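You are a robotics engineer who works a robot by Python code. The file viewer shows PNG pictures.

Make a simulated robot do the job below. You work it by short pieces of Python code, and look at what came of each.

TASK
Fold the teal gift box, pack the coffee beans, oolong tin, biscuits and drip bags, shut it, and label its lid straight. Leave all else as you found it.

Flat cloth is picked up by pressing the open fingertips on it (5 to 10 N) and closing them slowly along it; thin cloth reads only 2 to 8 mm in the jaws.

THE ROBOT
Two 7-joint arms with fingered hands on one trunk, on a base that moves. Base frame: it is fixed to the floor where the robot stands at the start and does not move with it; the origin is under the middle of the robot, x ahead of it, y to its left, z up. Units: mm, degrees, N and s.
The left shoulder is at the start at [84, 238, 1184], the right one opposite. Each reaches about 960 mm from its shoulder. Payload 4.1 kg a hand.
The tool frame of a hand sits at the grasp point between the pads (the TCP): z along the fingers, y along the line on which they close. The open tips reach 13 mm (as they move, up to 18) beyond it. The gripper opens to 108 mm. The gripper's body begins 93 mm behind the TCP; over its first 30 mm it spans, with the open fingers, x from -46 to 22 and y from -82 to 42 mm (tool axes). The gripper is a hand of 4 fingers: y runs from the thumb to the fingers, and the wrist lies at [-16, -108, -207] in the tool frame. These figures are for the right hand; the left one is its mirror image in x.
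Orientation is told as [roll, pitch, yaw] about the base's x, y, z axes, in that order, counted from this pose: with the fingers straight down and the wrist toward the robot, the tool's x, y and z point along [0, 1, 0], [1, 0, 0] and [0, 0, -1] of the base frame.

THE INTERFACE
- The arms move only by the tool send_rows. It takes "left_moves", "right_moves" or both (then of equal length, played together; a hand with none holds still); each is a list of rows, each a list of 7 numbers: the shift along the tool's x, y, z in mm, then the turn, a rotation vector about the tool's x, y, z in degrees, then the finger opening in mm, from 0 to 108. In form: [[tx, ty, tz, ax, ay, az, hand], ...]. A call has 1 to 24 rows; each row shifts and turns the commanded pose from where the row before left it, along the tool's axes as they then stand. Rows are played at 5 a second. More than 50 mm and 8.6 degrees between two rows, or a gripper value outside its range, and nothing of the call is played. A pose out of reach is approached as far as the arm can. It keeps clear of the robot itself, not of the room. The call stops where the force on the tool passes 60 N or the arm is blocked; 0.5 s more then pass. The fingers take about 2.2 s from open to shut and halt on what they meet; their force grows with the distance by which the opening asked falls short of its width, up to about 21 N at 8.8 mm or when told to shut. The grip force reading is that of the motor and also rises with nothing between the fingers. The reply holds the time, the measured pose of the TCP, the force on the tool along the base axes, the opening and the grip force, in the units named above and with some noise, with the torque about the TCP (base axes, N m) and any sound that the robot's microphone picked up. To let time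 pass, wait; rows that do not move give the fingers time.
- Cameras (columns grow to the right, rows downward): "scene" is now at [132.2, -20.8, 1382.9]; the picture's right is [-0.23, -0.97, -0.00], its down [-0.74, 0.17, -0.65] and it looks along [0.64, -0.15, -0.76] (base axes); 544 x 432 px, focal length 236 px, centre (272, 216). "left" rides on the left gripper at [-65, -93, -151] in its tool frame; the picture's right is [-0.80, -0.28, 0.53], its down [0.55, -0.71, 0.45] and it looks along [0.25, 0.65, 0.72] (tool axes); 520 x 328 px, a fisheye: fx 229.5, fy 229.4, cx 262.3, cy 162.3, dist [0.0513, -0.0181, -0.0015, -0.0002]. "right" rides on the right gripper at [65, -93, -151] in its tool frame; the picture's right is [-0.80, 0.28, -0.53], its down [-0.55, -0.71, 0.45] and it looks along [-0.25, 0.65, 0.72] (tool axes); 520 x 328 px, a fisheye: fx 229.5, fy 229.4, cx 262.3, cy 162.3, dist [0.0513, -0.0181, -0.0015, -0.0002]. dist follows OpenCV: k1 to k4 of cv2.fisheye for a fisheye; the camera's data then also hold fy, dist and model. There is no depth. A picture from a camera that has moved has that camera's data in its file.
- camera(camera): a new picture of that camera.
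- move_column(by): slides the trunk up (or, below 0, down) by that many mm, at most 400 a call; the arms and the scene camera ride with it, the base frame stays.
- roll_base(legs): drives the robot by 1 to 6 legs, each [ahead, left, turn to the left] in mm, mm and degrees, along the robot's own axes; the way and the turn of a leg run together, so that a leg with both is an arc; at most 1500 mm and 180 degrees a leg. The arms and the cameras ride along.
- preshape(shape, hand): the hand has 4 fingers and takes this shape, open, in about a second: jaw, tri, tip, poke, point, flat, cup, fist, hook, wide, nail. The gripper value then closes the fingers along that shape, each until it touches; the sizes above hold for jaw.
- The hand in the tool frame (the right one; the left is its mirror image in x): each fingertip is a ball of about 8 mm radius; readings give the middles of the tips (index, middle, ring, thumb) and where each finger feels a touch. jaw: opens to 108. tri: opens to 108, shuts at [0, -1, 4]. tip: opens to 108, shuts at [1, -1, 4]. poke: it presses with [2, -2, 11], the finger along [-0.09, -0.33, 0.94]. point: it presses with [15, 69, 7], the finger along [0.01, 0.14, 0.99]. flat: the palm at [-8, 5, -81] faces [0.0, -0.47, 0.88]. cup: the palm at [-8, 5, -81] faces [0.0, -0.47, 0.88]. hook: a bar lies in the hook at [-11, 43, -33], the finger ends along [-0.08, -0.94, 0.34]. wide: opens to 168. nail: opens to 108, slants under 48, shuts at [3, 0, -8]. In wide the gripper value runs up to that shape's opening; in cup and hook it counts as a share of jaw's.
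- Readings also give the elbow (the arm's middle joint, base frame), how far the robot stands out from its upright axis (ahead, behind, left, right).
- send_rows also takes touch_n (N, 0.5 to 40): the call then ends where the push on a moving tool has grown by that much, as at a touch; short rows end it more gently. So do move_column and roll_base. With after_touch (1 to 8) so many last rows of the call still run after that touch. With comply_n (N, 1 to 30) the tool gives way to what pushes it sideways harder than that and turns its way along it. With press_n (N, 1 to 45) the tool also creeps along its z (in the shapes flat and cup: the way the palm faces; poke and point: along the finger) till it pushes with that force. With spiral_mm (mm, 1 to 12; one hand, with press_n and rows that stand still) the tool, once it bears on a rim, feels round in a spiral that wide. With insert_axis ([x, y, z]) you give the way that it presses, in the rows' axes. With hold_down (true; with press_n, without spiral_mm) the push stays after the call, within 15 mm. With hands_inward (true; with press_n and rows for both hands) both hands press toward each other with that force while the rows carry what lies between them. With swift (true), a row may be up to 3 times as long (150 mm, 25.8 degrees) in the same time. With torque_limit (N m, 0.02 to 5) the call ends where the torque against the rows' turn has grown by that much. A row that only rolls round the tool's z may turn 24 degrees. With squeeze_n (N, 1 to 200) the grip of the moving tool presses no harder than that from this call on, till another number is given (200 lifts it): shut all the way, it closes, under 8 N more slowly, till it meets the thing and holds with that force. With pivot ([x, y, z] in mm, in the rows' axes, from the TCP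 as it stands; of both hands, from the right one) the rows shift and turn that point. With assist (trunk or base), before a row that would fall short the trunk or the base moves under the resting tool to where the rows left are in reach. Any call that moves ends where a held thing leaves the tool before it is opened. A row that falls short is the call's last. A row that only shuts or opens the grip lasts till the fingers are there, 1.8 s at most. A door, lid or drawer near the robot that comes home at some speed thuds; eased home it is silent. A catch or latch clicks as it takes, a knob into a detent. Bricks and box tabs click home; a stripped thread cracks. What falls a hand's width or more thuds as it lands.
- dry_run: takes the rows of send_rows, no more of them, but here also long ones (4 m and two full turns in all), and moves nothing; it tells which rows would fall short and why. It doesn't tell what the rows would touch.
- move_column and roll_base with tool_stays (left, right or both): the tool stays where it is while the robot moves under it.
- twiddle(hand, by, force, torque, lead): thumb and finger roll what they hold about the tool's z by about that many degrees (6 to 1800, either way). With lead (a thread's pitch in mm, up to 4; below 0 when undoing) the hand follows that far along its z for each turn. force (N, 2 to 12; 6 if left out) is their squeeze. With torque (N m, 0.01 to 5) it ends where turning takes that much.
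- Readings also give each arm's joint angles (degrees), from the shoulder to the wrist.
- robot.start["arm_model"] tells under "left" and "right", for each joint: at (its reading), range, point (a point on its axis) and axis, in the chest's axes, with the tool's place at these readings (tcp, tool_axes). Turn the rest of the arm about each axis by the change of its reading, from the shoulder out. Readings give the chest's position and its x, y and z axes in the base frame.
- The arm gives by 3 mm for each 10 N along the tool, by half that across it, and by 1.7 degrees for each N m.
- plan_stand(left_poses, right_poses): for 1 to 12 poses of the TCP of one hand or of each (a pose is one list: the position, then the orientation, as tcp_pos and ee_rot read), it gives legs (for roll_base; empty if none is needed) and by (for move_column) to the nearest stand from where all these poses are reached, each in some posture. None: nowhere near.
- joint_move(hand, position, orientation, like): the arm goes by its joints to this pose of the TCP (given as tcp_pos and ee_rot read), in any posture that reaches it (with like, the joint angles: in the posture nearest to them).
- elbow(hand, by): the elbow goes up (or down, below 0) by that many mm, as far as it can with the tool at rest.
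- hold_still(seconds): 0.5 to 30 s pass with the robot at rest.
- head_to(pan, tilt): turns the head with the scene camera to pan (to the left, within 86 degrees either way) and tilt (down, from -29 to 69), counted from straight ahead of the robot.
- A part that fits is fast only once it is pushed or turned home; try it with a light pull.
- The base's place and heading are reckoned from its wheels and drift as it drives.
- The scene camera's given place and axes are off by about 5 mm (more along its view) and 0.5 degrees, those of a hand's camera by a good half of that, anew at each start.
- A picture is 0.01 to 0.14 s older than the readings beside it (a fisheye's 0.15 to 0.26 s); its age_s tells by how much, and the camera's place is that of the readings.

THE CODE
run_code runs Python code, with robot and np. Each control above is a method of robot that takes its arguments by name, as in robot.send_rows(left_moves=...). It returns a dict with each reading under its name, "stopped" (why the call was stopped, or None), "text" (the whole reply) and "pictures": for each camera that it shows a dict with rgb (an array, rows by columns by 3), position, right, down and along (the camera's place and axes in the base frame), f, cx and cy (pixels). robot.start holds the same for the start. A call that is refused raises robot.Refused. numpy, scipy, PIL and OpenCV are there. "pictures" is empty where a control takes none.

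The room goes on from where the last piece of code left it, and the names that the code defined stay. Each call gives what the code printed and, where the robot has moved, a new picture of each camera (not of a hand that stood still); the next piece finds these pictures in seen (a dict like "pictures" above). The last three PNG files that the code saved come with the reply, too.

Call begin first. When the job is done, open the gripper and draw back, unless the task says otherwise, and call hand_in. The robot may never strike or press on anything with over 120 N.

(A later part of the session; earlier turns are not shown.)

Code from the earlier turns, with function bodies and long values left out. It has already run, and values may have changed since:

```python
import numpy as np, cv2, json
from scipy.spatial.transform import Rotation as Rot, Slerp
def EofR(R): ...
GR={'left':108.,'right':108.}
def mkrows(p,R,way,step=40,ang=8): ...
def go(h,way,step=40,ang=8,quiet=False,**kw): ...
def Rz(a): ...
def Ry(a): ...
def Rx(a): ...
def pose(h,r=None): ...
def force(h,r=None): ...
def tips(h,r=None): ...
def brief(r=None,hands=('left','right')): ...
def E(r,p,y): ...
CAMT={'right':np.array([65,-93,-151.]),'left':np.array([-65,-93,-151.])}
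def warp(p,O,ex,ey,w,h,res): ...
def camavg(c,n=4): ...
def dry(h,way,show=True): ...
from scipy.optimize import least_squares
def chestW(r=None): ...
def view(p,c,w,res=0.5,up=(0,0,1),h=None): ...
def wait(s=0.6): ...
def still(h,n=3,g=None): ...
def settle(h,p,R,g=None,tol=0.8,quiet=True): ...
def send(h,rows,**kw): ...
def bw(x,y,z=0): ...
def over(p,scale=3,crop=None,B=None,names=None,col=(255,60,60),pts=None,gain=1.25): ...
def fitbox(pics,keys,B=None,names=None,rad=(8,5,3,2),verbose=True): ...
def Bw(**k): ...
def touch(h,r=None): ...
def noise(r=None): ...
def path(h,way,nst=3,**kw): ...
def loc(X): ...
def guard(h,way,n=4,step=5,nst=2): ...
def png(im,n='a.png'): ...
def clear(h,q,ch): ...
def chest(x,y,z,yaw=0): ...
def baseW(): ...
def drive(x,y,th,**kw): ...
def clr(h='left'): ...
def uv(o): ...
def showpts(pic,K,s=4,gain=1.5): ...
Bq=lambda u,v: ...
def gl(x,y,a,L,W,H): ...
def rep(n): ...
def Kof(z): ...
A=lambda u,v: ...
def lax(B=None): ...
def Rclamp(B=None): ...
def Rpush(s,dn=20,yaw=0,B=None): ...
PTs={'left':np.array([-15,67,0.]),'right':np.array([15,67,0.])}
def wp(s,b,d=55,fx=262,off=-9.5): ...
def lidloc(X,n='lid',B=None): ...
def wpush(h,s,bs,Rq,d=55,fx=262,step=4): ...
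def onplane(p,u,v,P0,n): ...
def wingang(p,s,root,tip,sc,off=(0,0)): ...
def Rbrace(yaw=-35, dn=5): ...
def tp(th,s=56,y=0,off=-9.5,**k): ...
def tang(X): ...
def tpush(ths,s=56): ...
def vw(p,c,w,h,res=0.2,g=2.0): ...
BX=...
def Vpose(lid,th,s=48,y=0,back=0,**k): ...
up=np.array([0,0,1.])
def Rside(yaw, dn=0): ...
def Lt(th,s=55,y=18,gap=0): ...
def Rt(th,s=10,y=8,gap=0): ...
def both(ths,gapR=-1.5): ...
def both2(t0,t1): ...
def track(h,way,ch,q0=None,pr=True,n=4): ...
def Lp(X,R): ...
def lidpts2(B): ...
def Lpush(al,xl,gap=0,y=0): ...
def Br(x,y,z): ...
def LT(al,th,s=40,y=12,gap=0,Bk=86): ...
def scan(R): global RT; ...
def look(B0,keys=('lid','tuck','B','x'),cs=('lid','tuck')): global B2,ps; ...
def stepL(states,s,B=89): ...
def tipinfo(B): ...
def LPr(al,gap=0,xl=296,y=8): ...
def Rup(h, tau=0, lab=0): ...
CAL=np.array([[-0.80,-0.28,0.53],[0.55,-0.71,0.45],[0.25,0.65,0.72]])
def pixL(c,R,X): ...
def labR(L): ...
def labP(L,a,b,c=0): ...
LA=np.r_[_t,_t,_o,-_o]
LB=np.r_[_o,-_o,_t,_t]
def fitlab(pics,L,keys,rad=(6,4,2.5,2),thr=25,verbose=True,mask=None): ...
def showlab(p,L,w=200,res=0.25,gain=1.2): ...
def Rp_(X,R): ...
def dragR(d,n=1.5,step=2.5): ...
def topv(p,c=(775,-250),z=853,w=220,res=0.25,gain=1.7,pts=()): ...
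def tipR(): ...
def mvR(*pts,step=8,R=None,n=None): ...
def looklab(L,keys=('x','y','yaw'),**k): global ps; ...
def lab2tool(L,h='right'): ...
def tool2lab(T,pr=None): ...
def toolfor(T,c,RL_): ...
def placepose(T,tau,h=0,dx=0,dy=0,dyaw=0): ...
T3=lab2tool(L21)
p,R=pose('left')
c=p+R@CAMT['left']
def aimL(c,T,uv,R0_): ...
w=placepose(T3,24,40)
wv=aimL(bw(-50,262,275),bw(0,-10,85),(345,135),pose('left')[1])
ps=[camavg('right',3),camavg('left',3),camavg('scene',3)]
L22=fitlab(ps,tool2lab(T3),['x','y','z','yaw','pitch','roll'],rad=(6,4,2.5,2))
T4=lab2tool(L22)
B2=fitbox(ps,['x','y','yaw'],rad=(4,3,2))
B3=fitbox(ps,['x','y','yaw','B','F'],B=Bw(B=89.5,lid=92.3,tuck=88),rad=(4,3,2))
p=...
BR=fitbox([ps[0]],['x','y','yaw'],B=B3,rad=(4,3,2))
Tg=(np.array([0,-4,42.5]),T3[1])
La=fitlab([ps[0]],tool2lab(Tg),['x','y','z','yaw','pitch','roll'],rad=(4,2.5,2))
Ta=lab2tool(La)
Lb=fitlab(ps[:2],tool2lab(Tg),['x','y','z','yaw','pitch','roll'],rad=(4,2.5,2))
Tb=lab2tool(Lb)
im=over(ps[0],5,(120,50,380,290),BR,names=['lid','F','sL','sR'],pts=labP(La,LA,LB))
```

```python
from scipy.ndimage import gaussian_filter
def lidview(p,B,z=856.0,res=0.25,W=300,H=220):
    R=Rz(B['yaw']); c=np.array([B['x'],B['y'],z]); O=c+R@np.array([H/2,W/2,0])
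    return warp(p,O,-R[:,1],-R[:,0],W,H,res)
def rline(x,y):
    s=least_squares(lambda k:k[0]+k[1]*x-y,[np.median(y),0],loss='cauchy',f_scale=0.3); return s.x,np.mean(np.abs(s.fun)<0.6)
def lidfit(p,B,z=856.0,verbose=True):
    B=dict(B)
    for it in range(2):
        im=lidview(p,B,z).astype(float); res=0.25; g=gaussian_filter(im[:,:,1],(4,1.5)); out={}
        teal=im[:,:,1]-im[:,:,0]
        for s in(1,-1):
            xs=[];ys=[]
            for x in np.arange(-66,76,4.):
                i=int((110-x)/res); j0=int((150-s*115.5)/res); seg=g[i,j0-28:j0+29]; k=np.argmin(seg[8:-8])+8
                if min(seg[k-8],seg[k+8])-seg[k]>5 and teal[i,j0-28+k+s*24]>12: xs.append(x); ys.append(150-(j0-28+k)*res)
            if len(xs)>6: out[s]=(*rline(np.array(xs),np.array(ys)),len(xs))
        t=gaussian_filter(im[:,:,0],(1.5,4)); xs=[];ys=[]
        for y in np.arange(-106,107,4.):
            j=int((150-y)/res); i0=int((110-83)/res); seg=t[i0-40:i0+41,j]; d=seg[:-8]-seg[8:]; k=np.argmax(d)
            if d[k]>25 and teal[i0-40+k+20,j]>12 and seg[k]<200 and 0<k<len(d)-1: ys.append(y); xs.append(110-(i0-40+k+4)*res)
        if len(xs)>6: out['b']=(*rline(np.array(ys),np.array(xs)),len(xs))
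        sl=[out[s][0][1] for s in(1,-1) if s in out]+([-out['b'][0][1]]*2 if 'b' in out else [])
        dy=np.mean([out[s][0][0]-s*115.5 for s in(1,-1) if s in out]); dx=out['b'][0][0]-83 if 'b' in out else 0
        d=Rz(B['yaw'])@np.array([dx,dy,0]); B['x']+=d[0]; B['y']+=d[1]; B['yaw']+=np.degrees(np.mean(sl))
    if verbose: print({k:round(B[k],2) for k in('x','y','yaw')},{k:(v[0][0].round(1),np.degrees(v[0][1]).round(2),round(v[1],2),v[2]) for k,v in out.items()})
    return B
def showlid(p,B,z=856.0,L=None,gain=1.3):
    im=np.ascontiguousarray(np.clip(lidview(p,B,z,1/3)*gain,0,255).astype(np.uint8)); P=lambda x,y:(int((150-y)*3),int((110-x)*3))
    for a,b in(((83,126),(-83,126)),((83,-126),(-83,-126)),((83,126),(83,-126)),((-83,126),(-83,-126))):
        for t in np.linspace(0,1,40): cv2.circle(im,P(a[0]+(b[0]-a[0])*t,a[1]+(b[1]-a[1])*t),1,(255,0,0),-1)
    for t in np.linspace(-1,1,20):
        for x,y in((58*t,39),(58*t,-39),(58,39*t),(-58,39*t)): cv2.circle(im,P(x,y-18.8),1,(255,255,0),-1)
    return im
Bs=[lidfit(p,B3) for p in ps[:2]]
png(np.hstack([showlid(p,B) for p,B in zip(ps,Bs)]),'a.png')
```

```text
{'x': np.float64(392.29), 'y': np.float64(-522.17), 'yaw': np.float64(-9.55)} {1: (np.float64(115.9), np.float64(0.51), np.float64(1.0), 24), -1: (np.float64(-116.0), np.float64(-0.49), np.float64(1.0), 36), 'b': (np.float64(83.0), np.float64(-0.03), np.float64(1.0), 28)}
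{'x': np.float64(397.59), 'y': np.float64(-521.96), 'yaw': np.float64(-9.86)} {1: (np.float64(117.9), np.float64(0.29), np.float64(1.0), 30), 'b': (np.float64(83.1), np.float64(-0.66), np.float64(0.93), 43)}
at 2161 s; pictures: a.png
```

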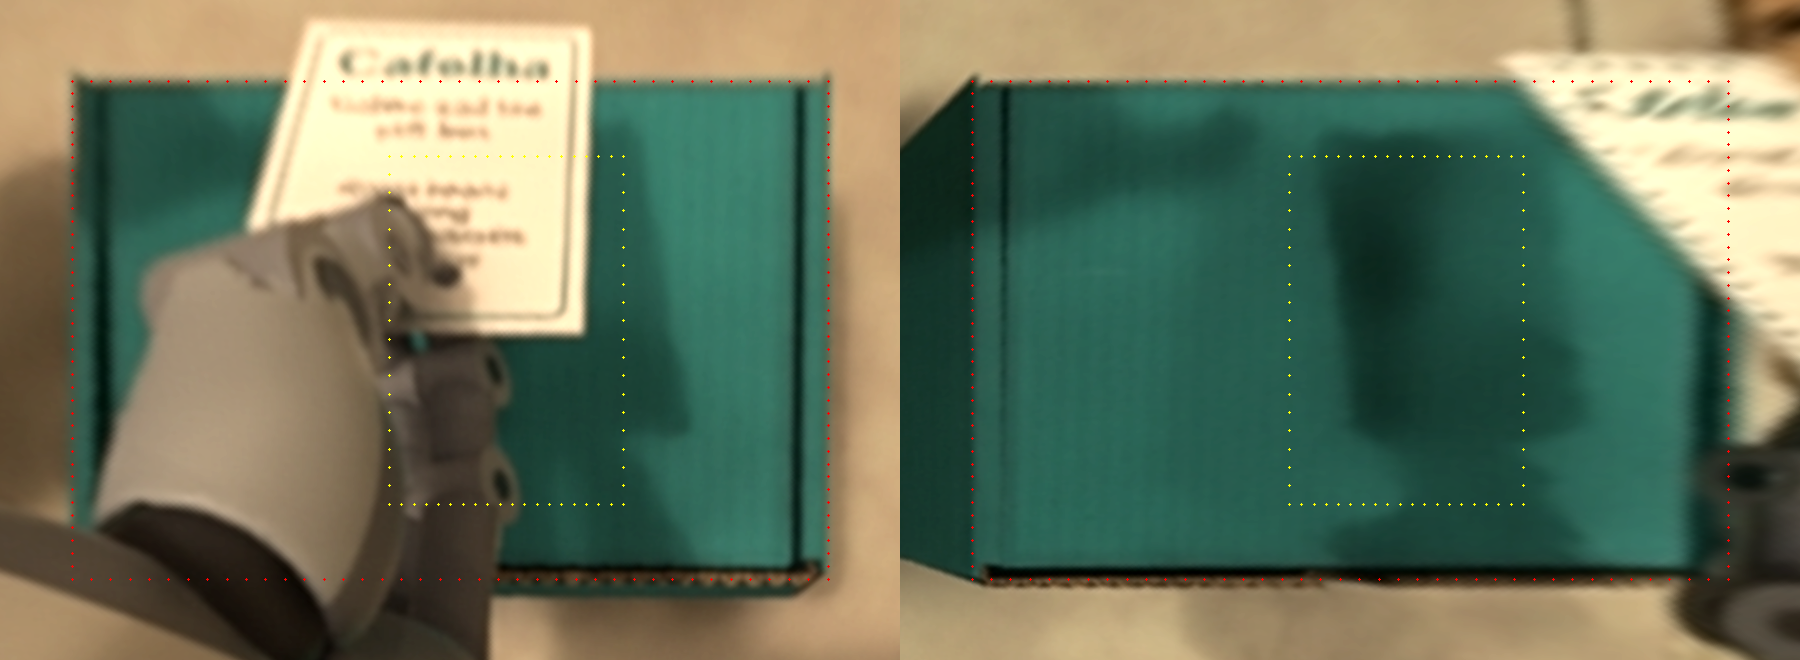

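```python
BX.update(x=394.0,y=-522.0,yaw=-9.7,B=90,lid=92,F=88,tuck=88)
ex0=Rz(BX['yaw'])[:,0]; ey0=Rz(BX['yaw'])[:,1]
TT=(np.array([0.6,-4.2,40.5]),Tb[1])
w=placepose(TT,26,5,dx=-1); print(w[0].round(1))
r=guard('right',[(*w,0)],n=2,step=5); settle('right',*w,g=0); brief(hands=('right',))
def meas(T):
    global ps
    ps=[camavg('right',3),camavg('left',3)]
    Bs=[lidfit(p,BX) for p in ps]
    L=fitlab(ps,tool2lab(T),['x','y','z','yaw','pitch','roll'],rad=(3,2,1.5))
    print('corners',[loc(q).tolist() for q in labP(L,[1,1,-1,-1],[1,-1,-1,1])]); return L,Bs
L23,Bs=meas(TT)
png(np.hstack([showlid(p,B) for p,B in zip(ps,Bs)]),'a.png'); png(showlab(ps[1],L23,200,0.2),'b.png')
```

```text
[ 359.7 -533.9  901.8]
t 2163.8 stopped None
  right [ 359.7 -533.8  901.8] [  10.2   61.3 -179.4] F [-0.  -0.6  0.3] w 0.0 gf 6.1 tri elb [ 193. -822. 1122.]
   > right_touch: [[10.1, 0.5, 3.9], [-7.8, -1.8, 2.4], -, [-0.5, -1.1, 3.3]]
{'x': np.float64(395.0), 'y': np.float64(-522.34), 'yaw': np.float64(-9.56)} {1: (np.float64(116.3), np.float64(0.54), np.float64(0.97), 36), -1: (np.float64(-116.2), np.float64(-0.58), np.float64(1.0), 36), 'b': (np.float64(83.0), np.float64(-0.01), np.float64(1.0), 54)}
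{'x': np.float64(397.62), 'y': np.float64(-522.14), 'yaw': np.float64(-9.82)} {1: (np.float64(115.5), np.float64(-0.16), np.float64(1.0), 29), 'b': (np.float64(83.0), np.float64(-0.11), np.float64(0.98), 54)}
{'x': 396.0, 'y': -540.56, 'z': 887.0, 'yaw': -9.67, 'pitch': 23.9, 'roll': 0.21, 'L': 116.0, 'W': 77.8} n [54, 43] med 0.13
corners [[58.2, 21.0, 82.1], [58.1, -56.8, 81.9], [-48.0, -56.9, 128.9], [-47.9, 20.9, 129.1]]
at 2164 s; pictures: scene, right, a.png, b.png
```

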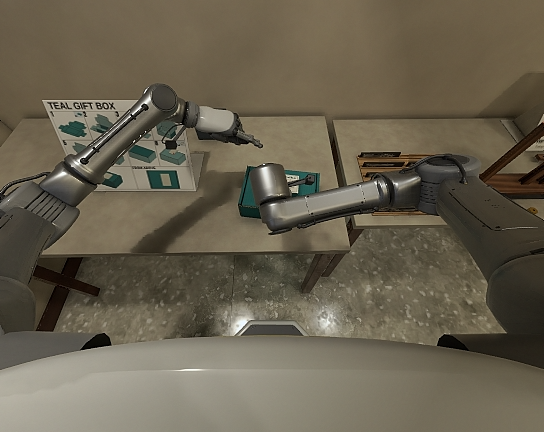

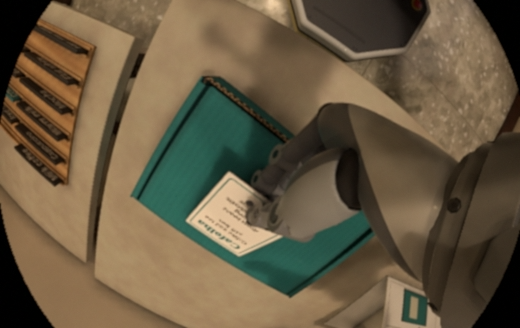

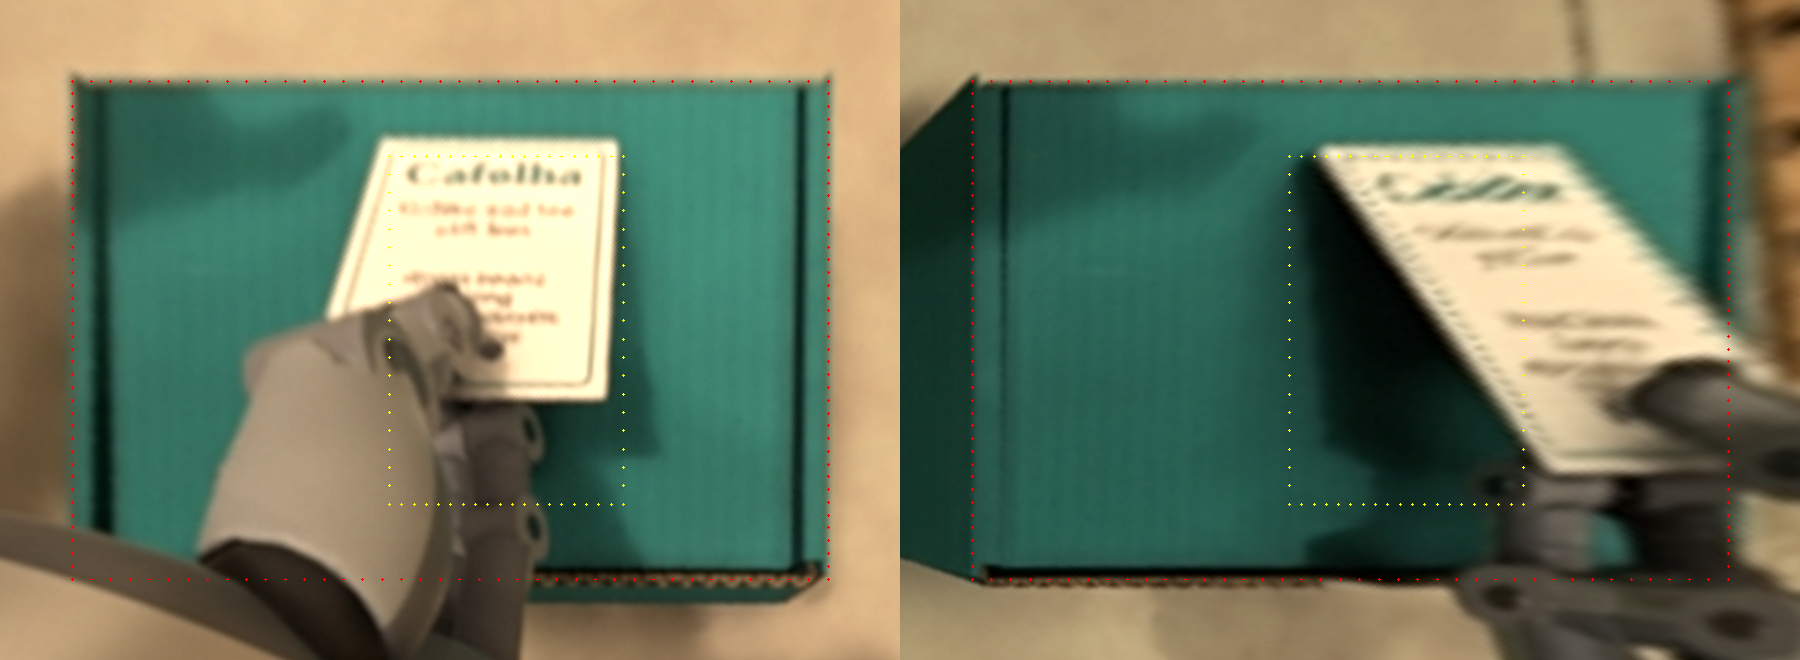

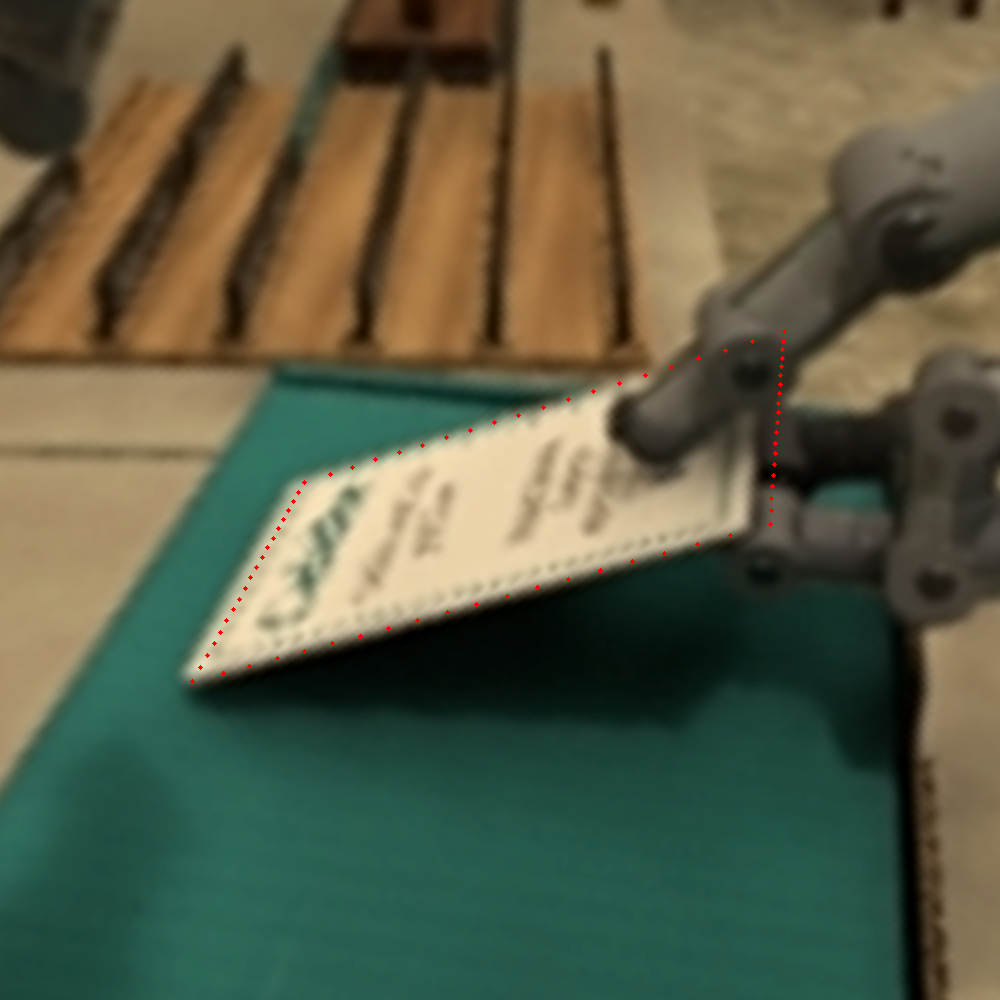

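```python
p,R=pose('right'); r=guard('right',[(p-up*6.5-ey0*0.5,R,0)],n=1.5,step=1.5); wait(0.6); brief(hands=('right',))
L24,Bs=meas(lab2tool({**L23,'z':L23['z']-6.5}))
png(np.hstack([showlid(p,B) for p,B in zip(ps,Bs)]),'a.png'); png(showlab(ps[1],L24,200,0.2),'b.png')
```

```text
t 2166.3 stopped None
  right [ 358.1 -533.3  894.2] [  10.2   61.3 -179.3] F [-0.2 -0.6 -0.2] w 0.0 gf 5.9 tri elb [ 193. -820. 1118.]
   > right_touch: [[10.0, -0.3, 4.0], [-8.0, -1.7, 2.7], -, [0.2, -0.9, 4.2]]
{'x': np.float64(394.03), 'y': np.float64(-522.56), 'yaw': np.float64(-9.41)} {1: (np.float64(115.9), np.float64(0.53), np.float64(1.0), 36), -1: (np.float64(-116.0), np.float64(-0.65), np.float64(1.0), 36), 'b': (np.float64(83.0), np.float64(-0.04), np.float64(1.0), 54)}
{'x': np.float64(397.59), 'y': np.float64(-522.18), 'yaw': np.float64(-9.82)} {1: (np.float64(115.5), np.float64(-0.16), np.float64(1.0), 29), 'b': (np.float64(83.0), np.float64(-0.08), np.float64(0.96), 54)}
{'x': 394.63, 'y': -540.87, 'z': 881.85, 'yaw': -9.61, 'pitch': 22.58, 'roll': -0.13, 'L': 116.0, 'W': 77.8} n [51, 40] med 0.11
corners [[57.3, 20.5, 78.0], [57.4, -57.3, 78.2], [-49.7, -57.5, 122.7], [-49.8, 20.3, 122.5]]
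at 2166 s; pictures: scene, right, a.png, b.png
```

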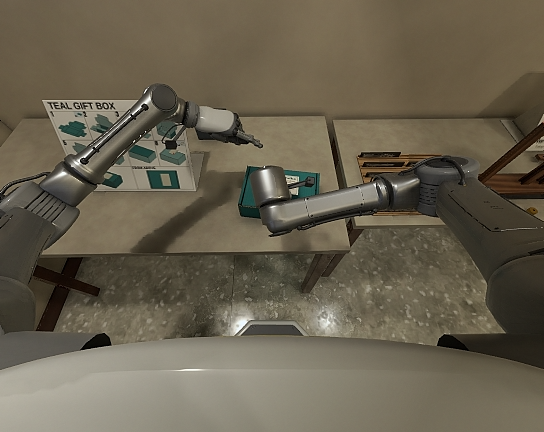

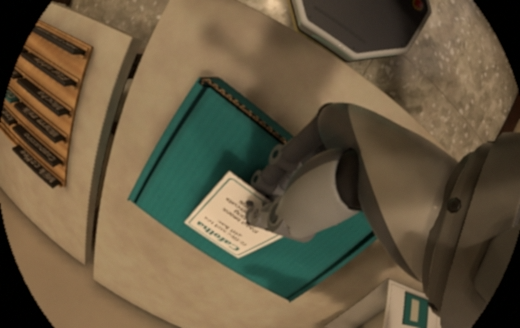

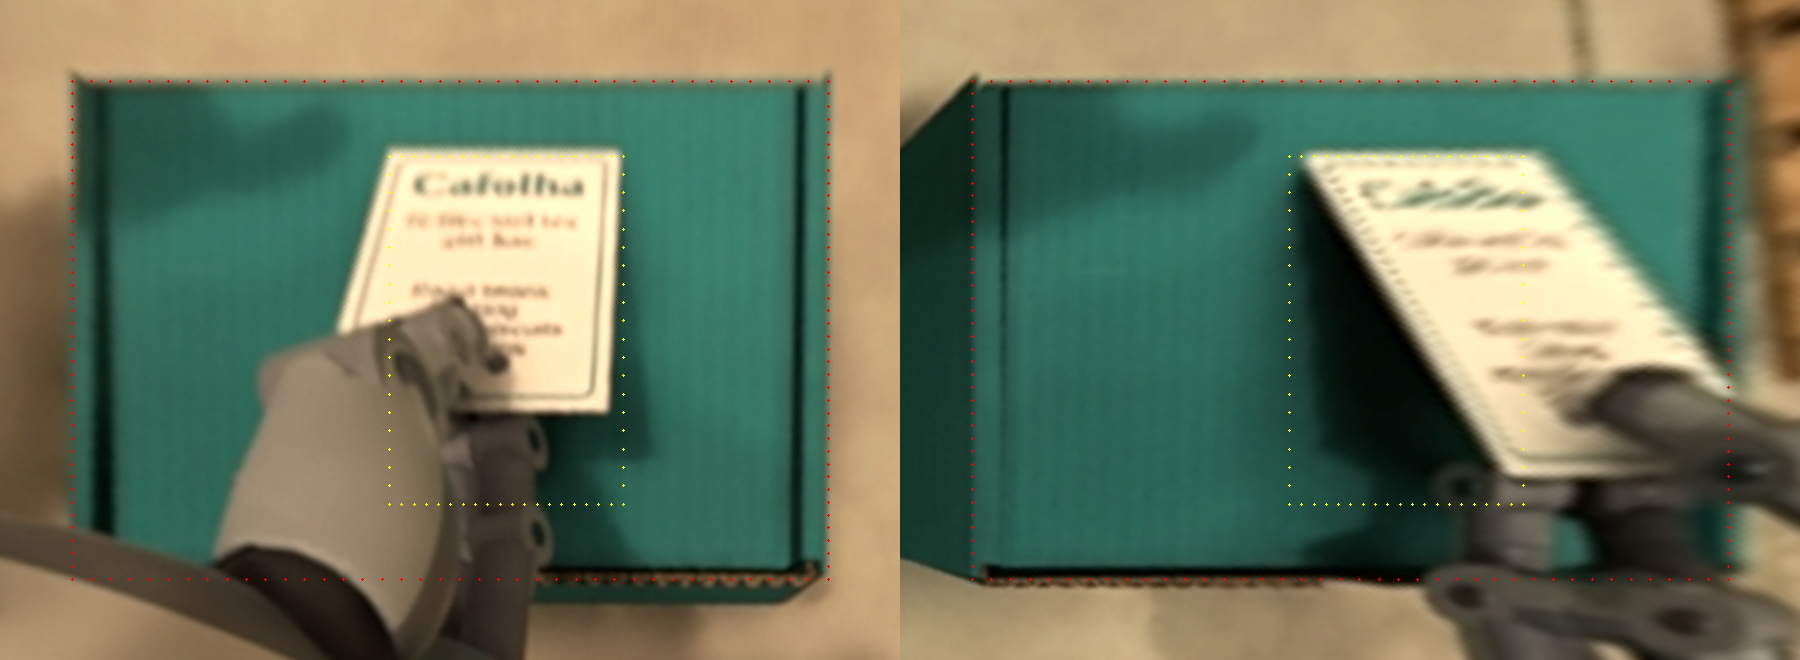

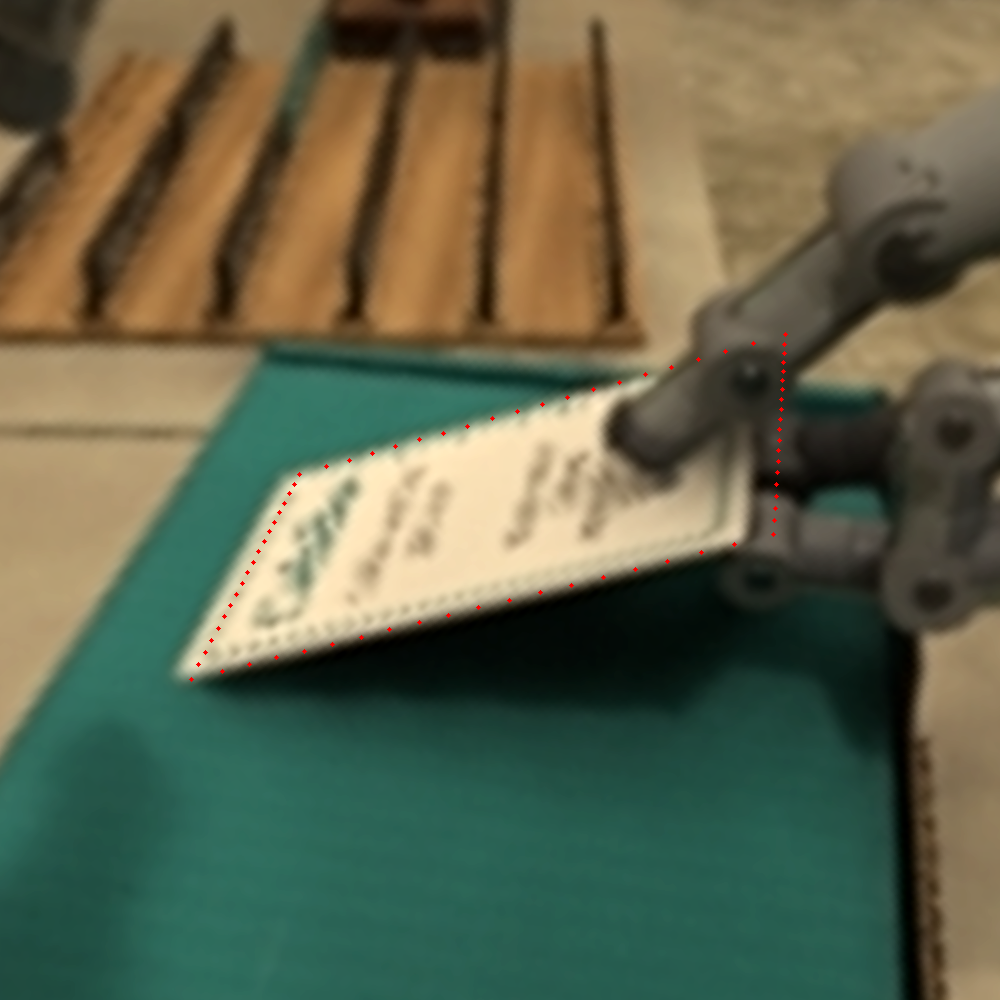

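```python
r=send('right',[[0,-2,0,0,0,0,0],[0,-2.5,0,0,0,0,5],[0,-2,0,0,0,0,10],[0,-1.5,0,0,0,0,14]]+[[0,0,0,0,0,0,14]]*3); GR['right']=14; noise(r); brief(hands=('right',))
print([loc(t) for t in tips('right')])
def quick():
    global ps
    ps=[camavg('right',2),camavg('left',2)]
    return np.hstack([showlid(p,lidfit(p,BX,verbose=False)) for p in ps])
png(quick(),'a.png')
p,R=pose('right'); r=path('right',[(p-ex0*10,R,14)],step=2,nst=3); brief(hands=('right',))
png(quick(),'b.png'); png(view(ps[1],bw(0,-19,95),200,0.2),'c.png')
```

```text
t 2168.2 stopped None
  right [ 363.4 -533.6  901.6] [  10.2   61.3 -179.4] F [-0.1  0.3 -0.2] w 15.0 gf 0.1 tri elb [ 198. -822. 1125.]
[array([-31. , -27.4, 105.2]), array([-30.5,  -7.5, 103.8]), array([-78.2,  11.8, 152.8]), array([-18.6, -15.8, 132.2])]
t 2169.9 stopped None
  right [ 352.  -532.1  901.8] [  10.2   61.3 -179.4] F [-0.5 -0.9  0.3] w 15.0 gf 0.0 tri elb [ 193. -824. 1119.]
at 2170 s; pictures: scene, right, a.png, b.png, c.png
```

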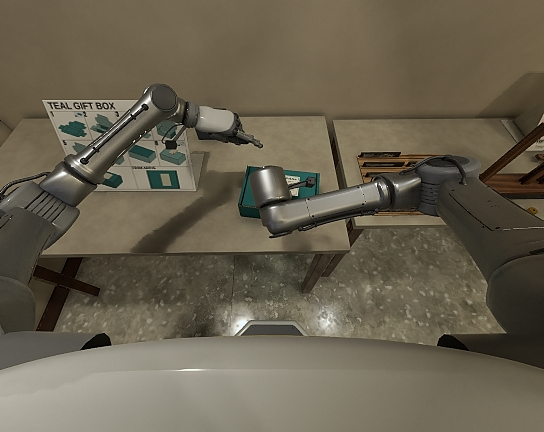

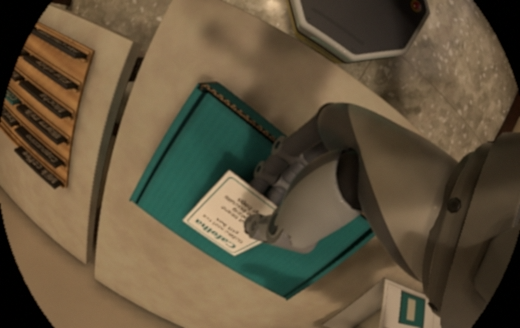

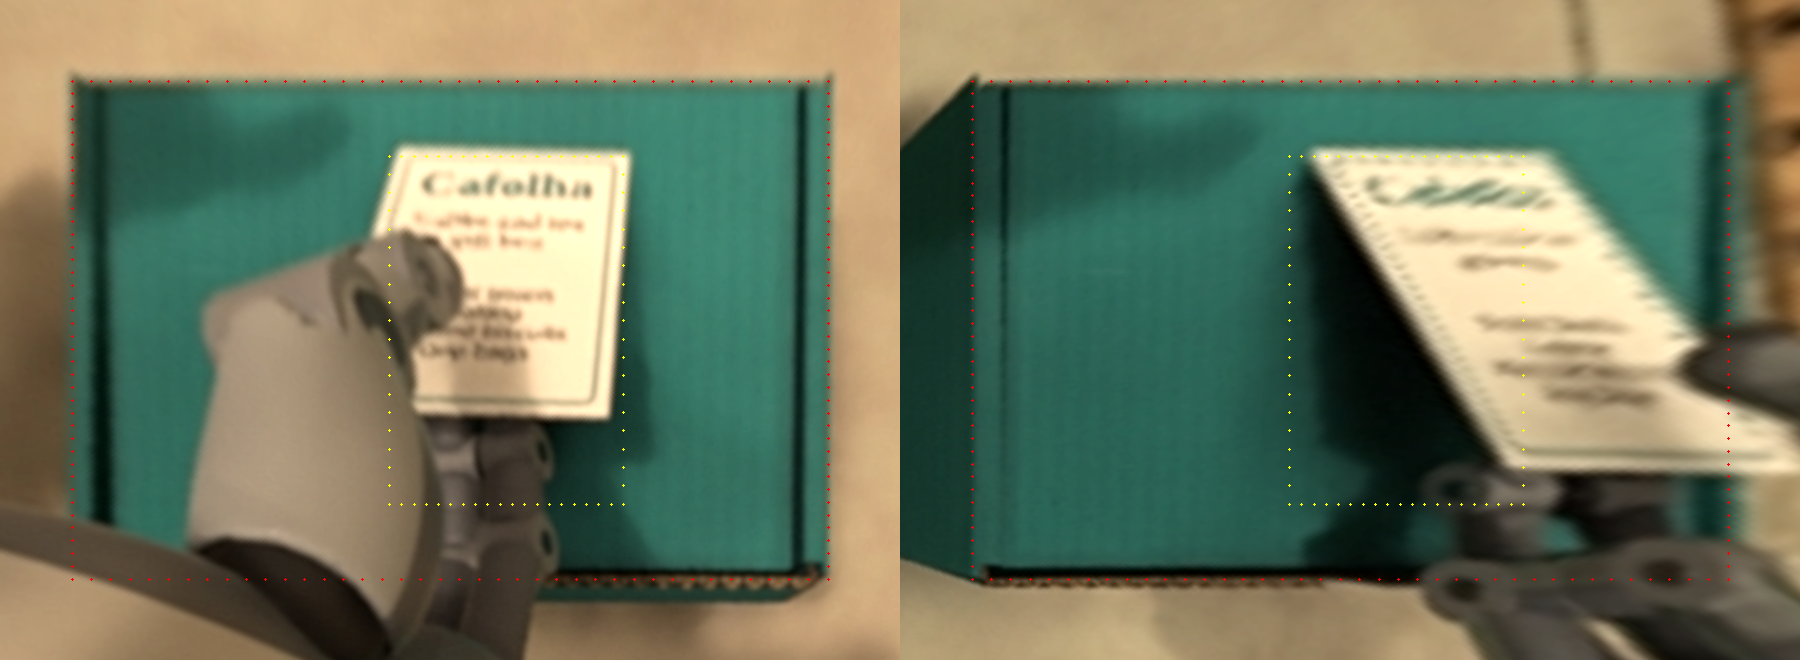

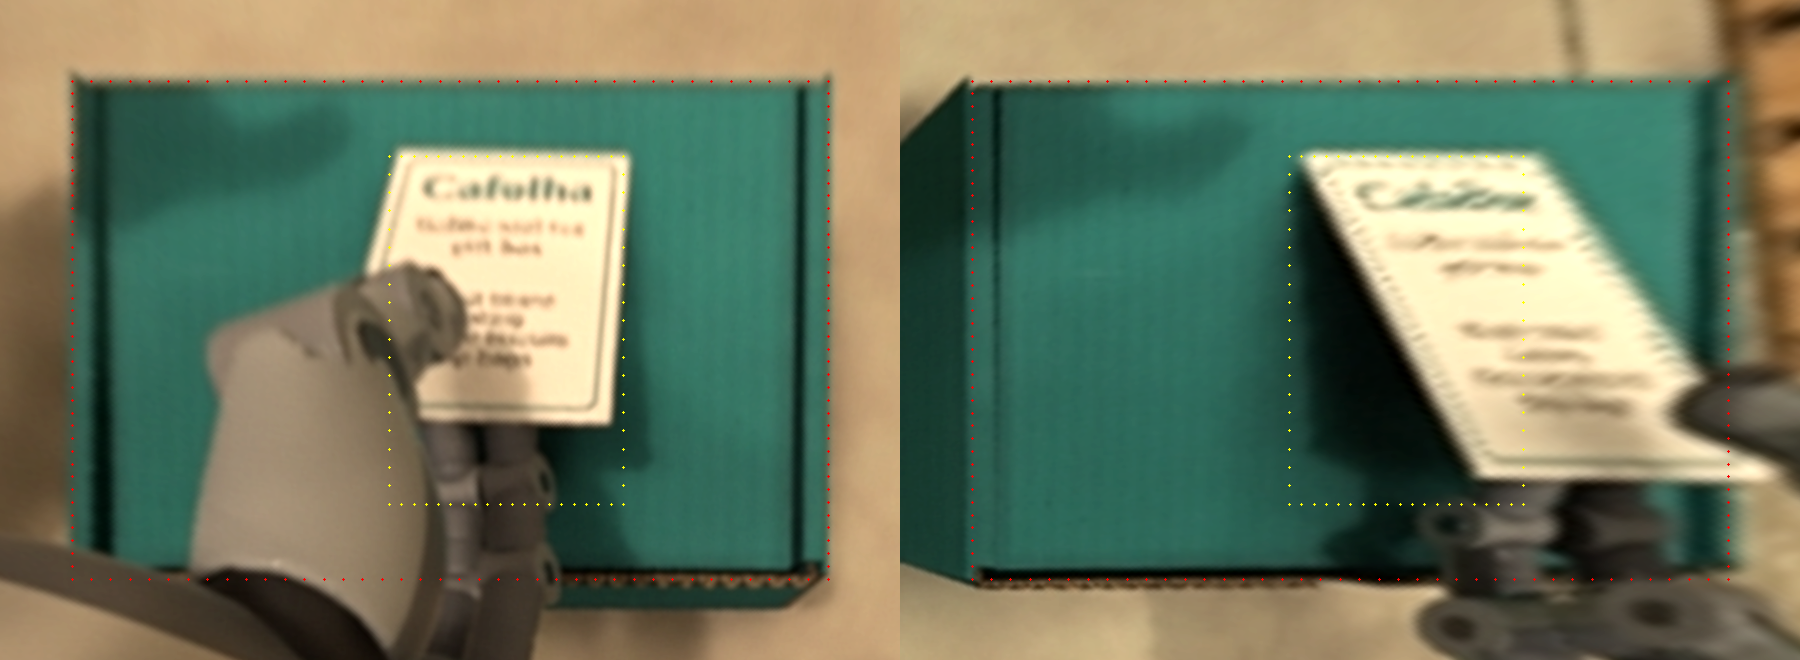

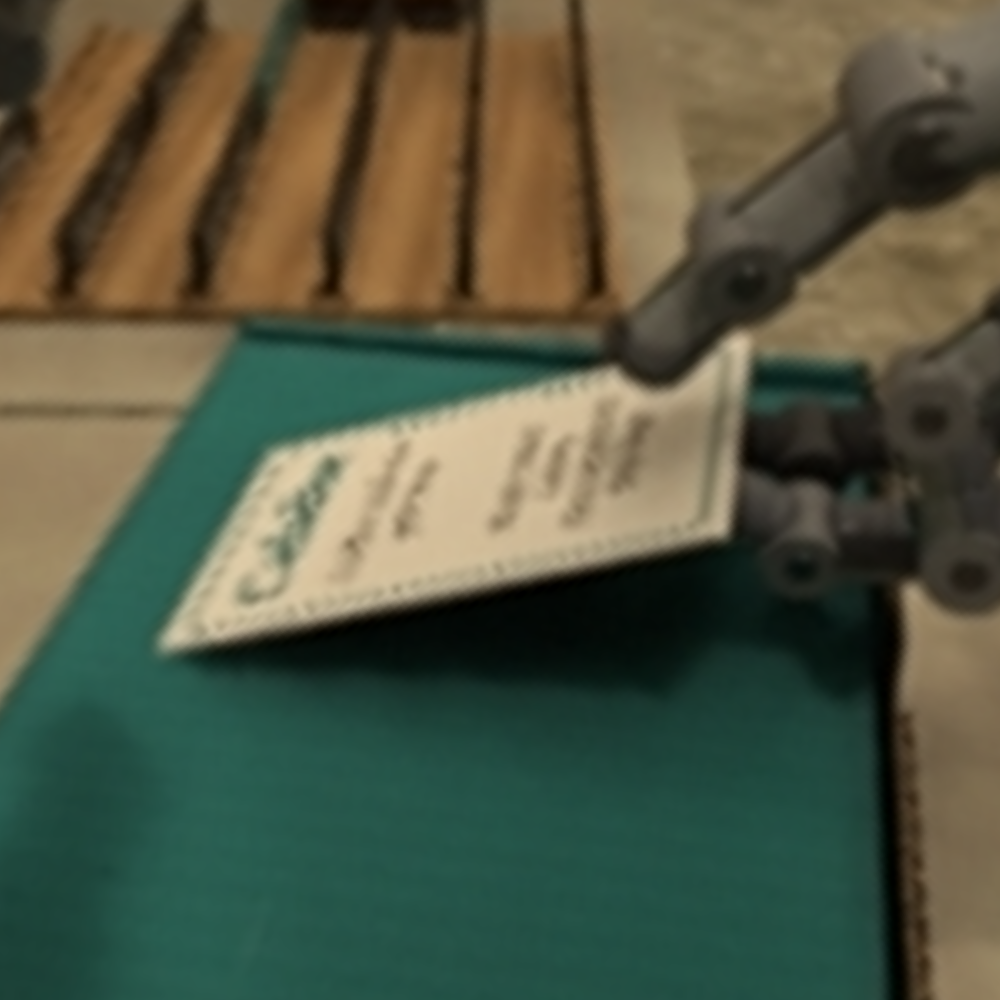

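```python
p,R=pose('right'); r=path('right',[(p-ex0*8-up*3,R,14),(p-ex0*20-up*4,R,14)],step=1.5,nst=3); noise(r); brief(hands=('right',))
p,R=pose('right'); r=path('right',[(p-ex0*25+up*10,R,14),(p-ex0*40+up*45,R,14)],step=6,nst=4); noise(r)
def measflat(L0=None,cams=('right','left')):
    global ps
    ps=[camavg(c,3) for c in cams]; out=[]; ims=[]
    for p in ps:
        B=lidfit(p,BX,verbose=False); c=np.array([B['x'],B['y'],0])+Rz(B['yaw'])@np.array([0,-20,855.5])
        L=fitlab([p],dict(x=c[0],y=c[1],z=855.5,yaw=B['yaw'],pitch=-1.8,roll=0,L=116,W=77.8),['x','y','yaw'],rad=(6,4,2,1.5),verbose=False,thr=40)
        d=Rz(-B['yaw'])@np.array([L['x']-B['x'],L['y']-B['y'],0]); print('label in box frame',d[:2].round(1),'yaw',round(L['yaw']-B['yaw'],2),'box',round(B['x'],1),round(B['y'],1),round(B['yaw'],2))
        ims.append(showlid(p,B)); out.append((L,B))
    png(np.hstack(ims[:2]),'a.png'); return out
out=measflat(); png(view(ps[1],bw(0,-19,80),220,0.22),'c.png')
```

```text
t 2173.6 stopped None
  right [ 332.9 -529.3  898.7] [  10.2   61.3 -179.4] F [-0.2 -0.5  0.3] w 15.0 gf 0.0 tri elb [ 191. -819. 1114.]
label in box frame [  5.9 -22.8] yaw 1.28 box 393.4 -521.8 -9.57
label in box frame [  4.9 -25.8] yaw 2.0 box 397.7 -522.2 -9.86
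at 2177 s; pictures: scene, right, a.png, c.png
```

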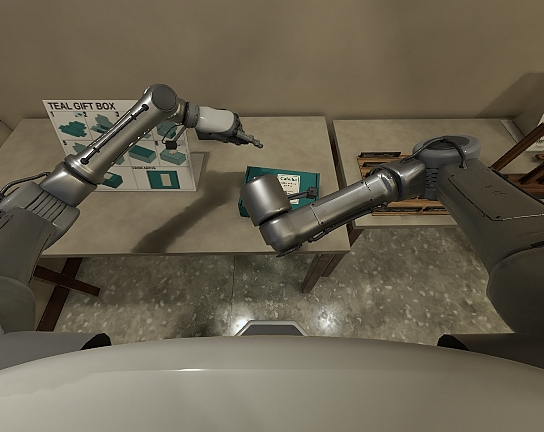

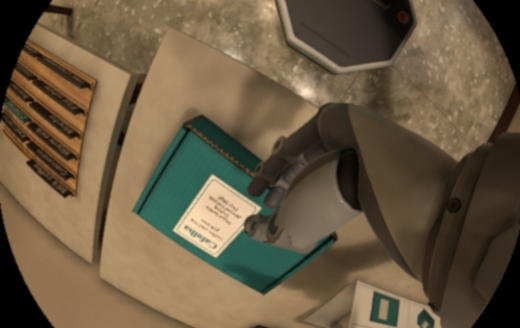

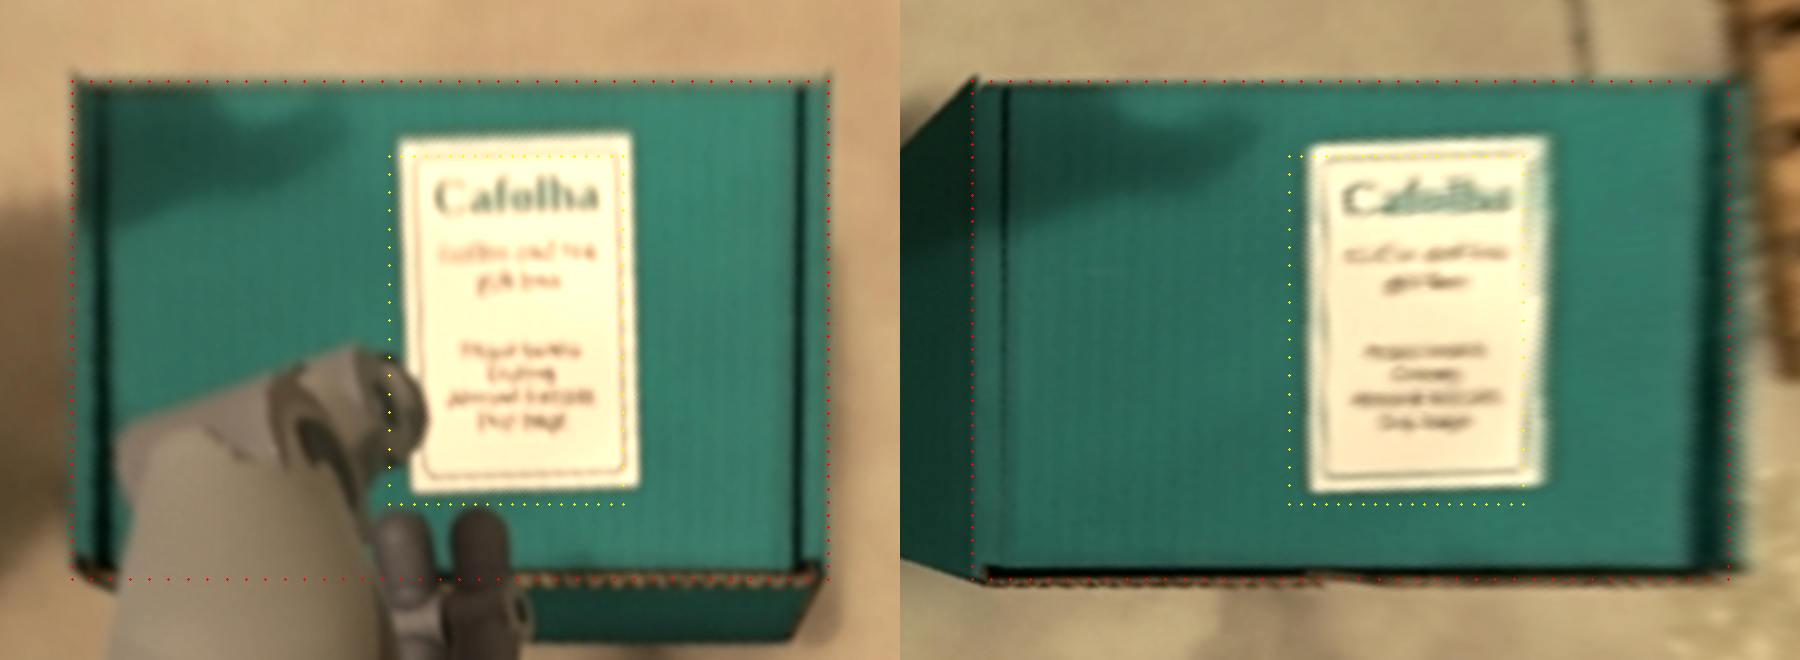

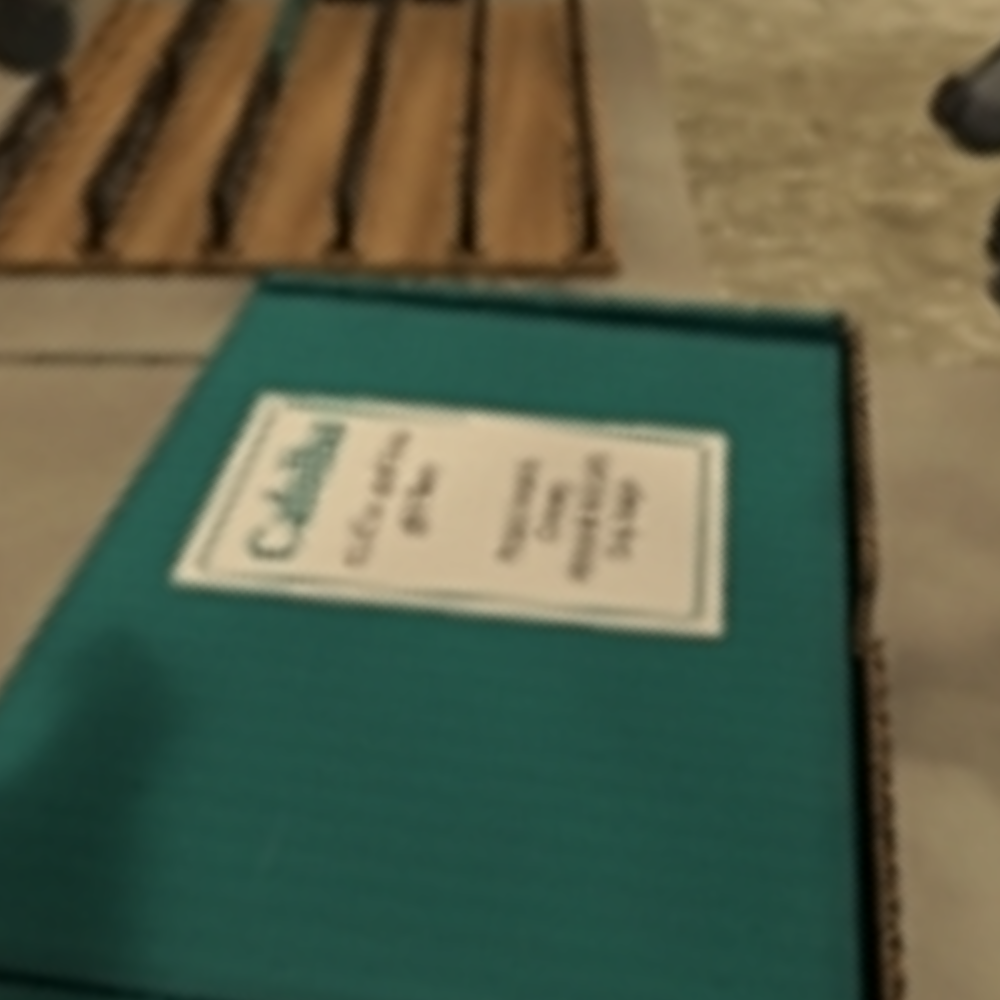

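```python
p,R=pose('right'); w=[(p-ex0*25+up*35,Rz(8)@R,14)]; dry('right',w); go('right',w,step=12,ang=3,quiet=True)
BX.update(x=395.5,y=-522.0,yaw=-9.7)
RN=Rz(BX['yaw'])@Ry(-8)@Rx(-10)@E(0,0,-90)
def mvL(*pts,step=8,n=None,R=None):
    w=[Lp(bw(*q),RN if R is None else R) for q in pts]
    return guard('left',w,n=n,step=step,nst=0) if n else path('left',w,step=step,nst=1)
def dragL(d,n=1.5,step=1.5,pre=3):
    p,R=pose('left'); ax=[float(v) for v in R.T@np.array([0,0,-1.])]
    rows=still('left',pre)+mkrows(p,R,[(p+Rz(BX['yaw'])@np.array(d,float),R,108)],step=step)+still('left',2)
    for i in range(0,len(rows),24):
        r=send('left',rows[i:i+24],press_n=n,insert_axis=ax); noise(r)
        if r['stopped']: break
    print(r['stopped'],loc(tips('left')[0]),force('left').round(1),touch('left')); return r
wl=[Lp(bw(73,-36,120),RN),Lp(bw(73,-36,82),RN),Lp(bw(-8,-72,82),RN)]; dry('left',wl); track('left',wl,chestW())
go('left',wl[:1],step=15,ang=4,quiet=True); settle('left',*Lp(bw(73,-36,92),RN)[:2]); clr('left')
r=mvL((73,-36,76),step=1,n=1.3); wait(0.5); print(loc(tips('left')[0]),force('left').round(1),touch('left'))
out=measflat(cams=('right',))
dragL([-9,0,0]); out=measflat(cams=('right',))
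```

```text
every row is in reach
right fingertips at the last pose, as now bent (base frame): [[425.0, -419.0, 964.0], [419.0, -401.0, 962.0], [369.0, -395.0, 1011.0], [434.0, -404.0, 991.0]]
every row is in reach
left fingertips at the last pose, as now bent (base frame): [[548.0, -444.0, 861.0], [553.0, -357.0, 913.0], [568.0, -350.0, 919.0], [543.0, -406.0, 884.0]]
   left [ 489. -508.  892.] q [ 53.  23. -47.  71.  90. -62. -63.] err 0.0 clr [ 95.  93. 326.] elb [ 221. -171. 1110.]
   left [ 489. -508.  854.] q [ 52.  21. -48.  66.  90. -60. -69.] err 0.0 clr [ 94.  55. 326.] elb [ 216. -185. 1098.]
   left [ 403. -529.  854.] q [ 44.  26. -52.  89.  78. -56. -51.] err 0.0 clr [110.  55. 348.] elb [ 179. -141. 1063.]
   clear card/lid/wall [ 98.  70. 328.] q [52.0, 21.9, -47.0, 68.4, 89.2, -61.2, -66.5] elbow [ 216. -178. 1101.]
STOP stopped in row 16 (left hand): the force on the tool changed by as much as was asked; the commanded pose now lies on the row's line, as far along as the tool got
[ 73.7 -39.2  81.6] [-0.5  1.1  0.6] left_touch: [[-15.0, 67.0, 6.4], -, -, -]
label in box frame [  5.8 -23.3] yaw 1.33 box 393.6 -522.4 -9.4
None [ 65.4 -36.9  81.6] [ 1.2 -0.3  1. ] left_touch: [[-16.1, 66.4, 6.4], -, -, -]
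label in box frame [  2.7 -22.6] yaw 0.4 box 393.5 -522.4 -9.5
at 2190 s; pictures: scene, right, left, a.png
```

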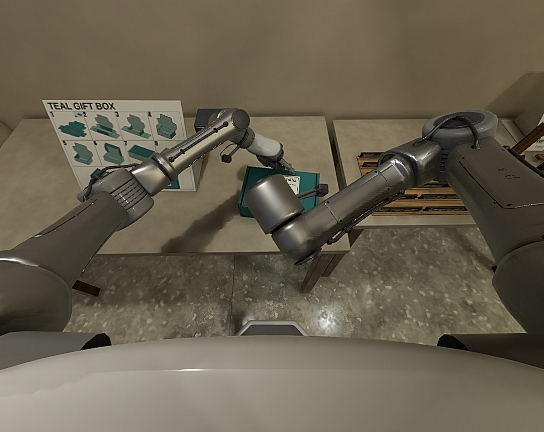

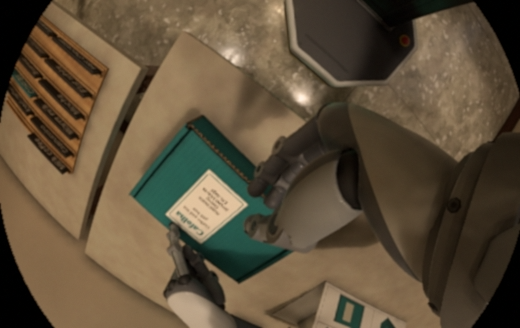

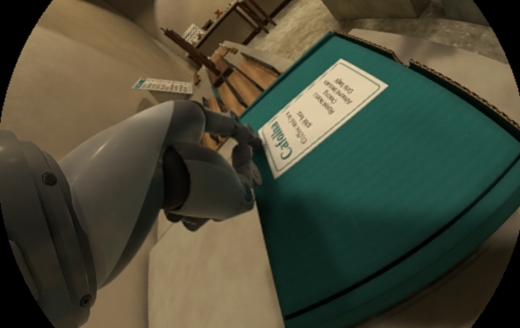

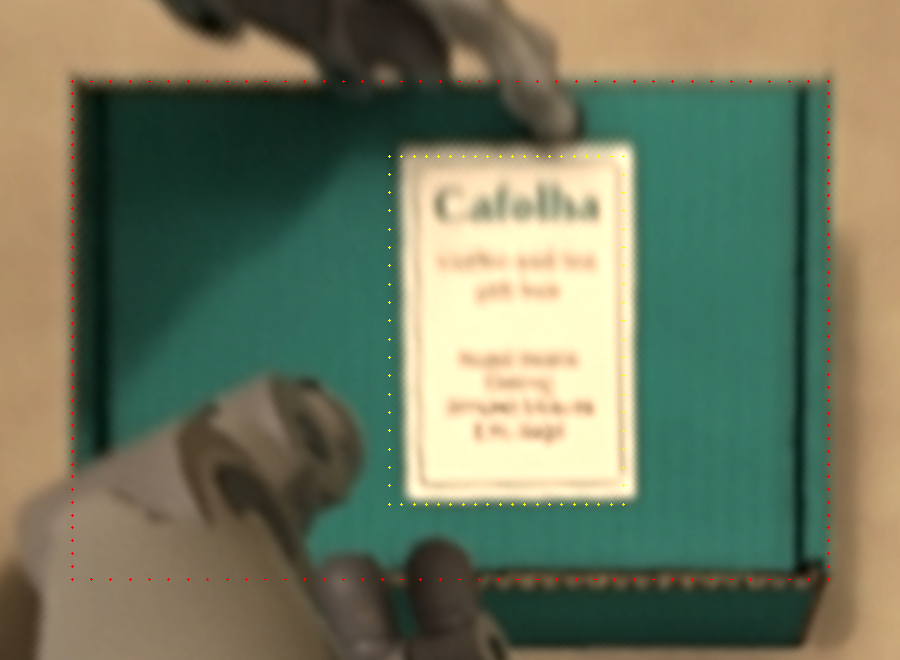

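```python
print(measflat(cams=('right',)))
print(loc(np.array(tips('left')[0])))
```

```text
label in box frame [  2.6 -22.5] yaw 0.43 box 393.5 -522.5 -9.53
[({'x': 392.38416849249575, 'y': -545.1821113303466, 'z': 855.5, 'yaw': -9.095581358138663, 'pitch': -1.8, 'roll': 0, 'L': 116, 'W': 77.8}, {'x': np.float64(393.5113510397792), 'y': np.float64(-522.5097903958555), 'yaw': np.float64(-9.528065338433688), 'z': 781.5, 'F': 88, 'B': 90, 'lid': 92, 'tuck': 88, 'eFL': 88, 'eBL': 90, 'wL': 90.0, 'oL': 90, 'sL': 90, 'iL': 90, 'eFR': 92, 'eBR': 90, 'wR': 93.5, 'oR': 90, 'sR': 90, 'iR': 90, 'pitch': 0.0, 'roll': 0.0})]
[ 65.4 -36.9  81.6]
at 2190 s; pictures: a.png
```

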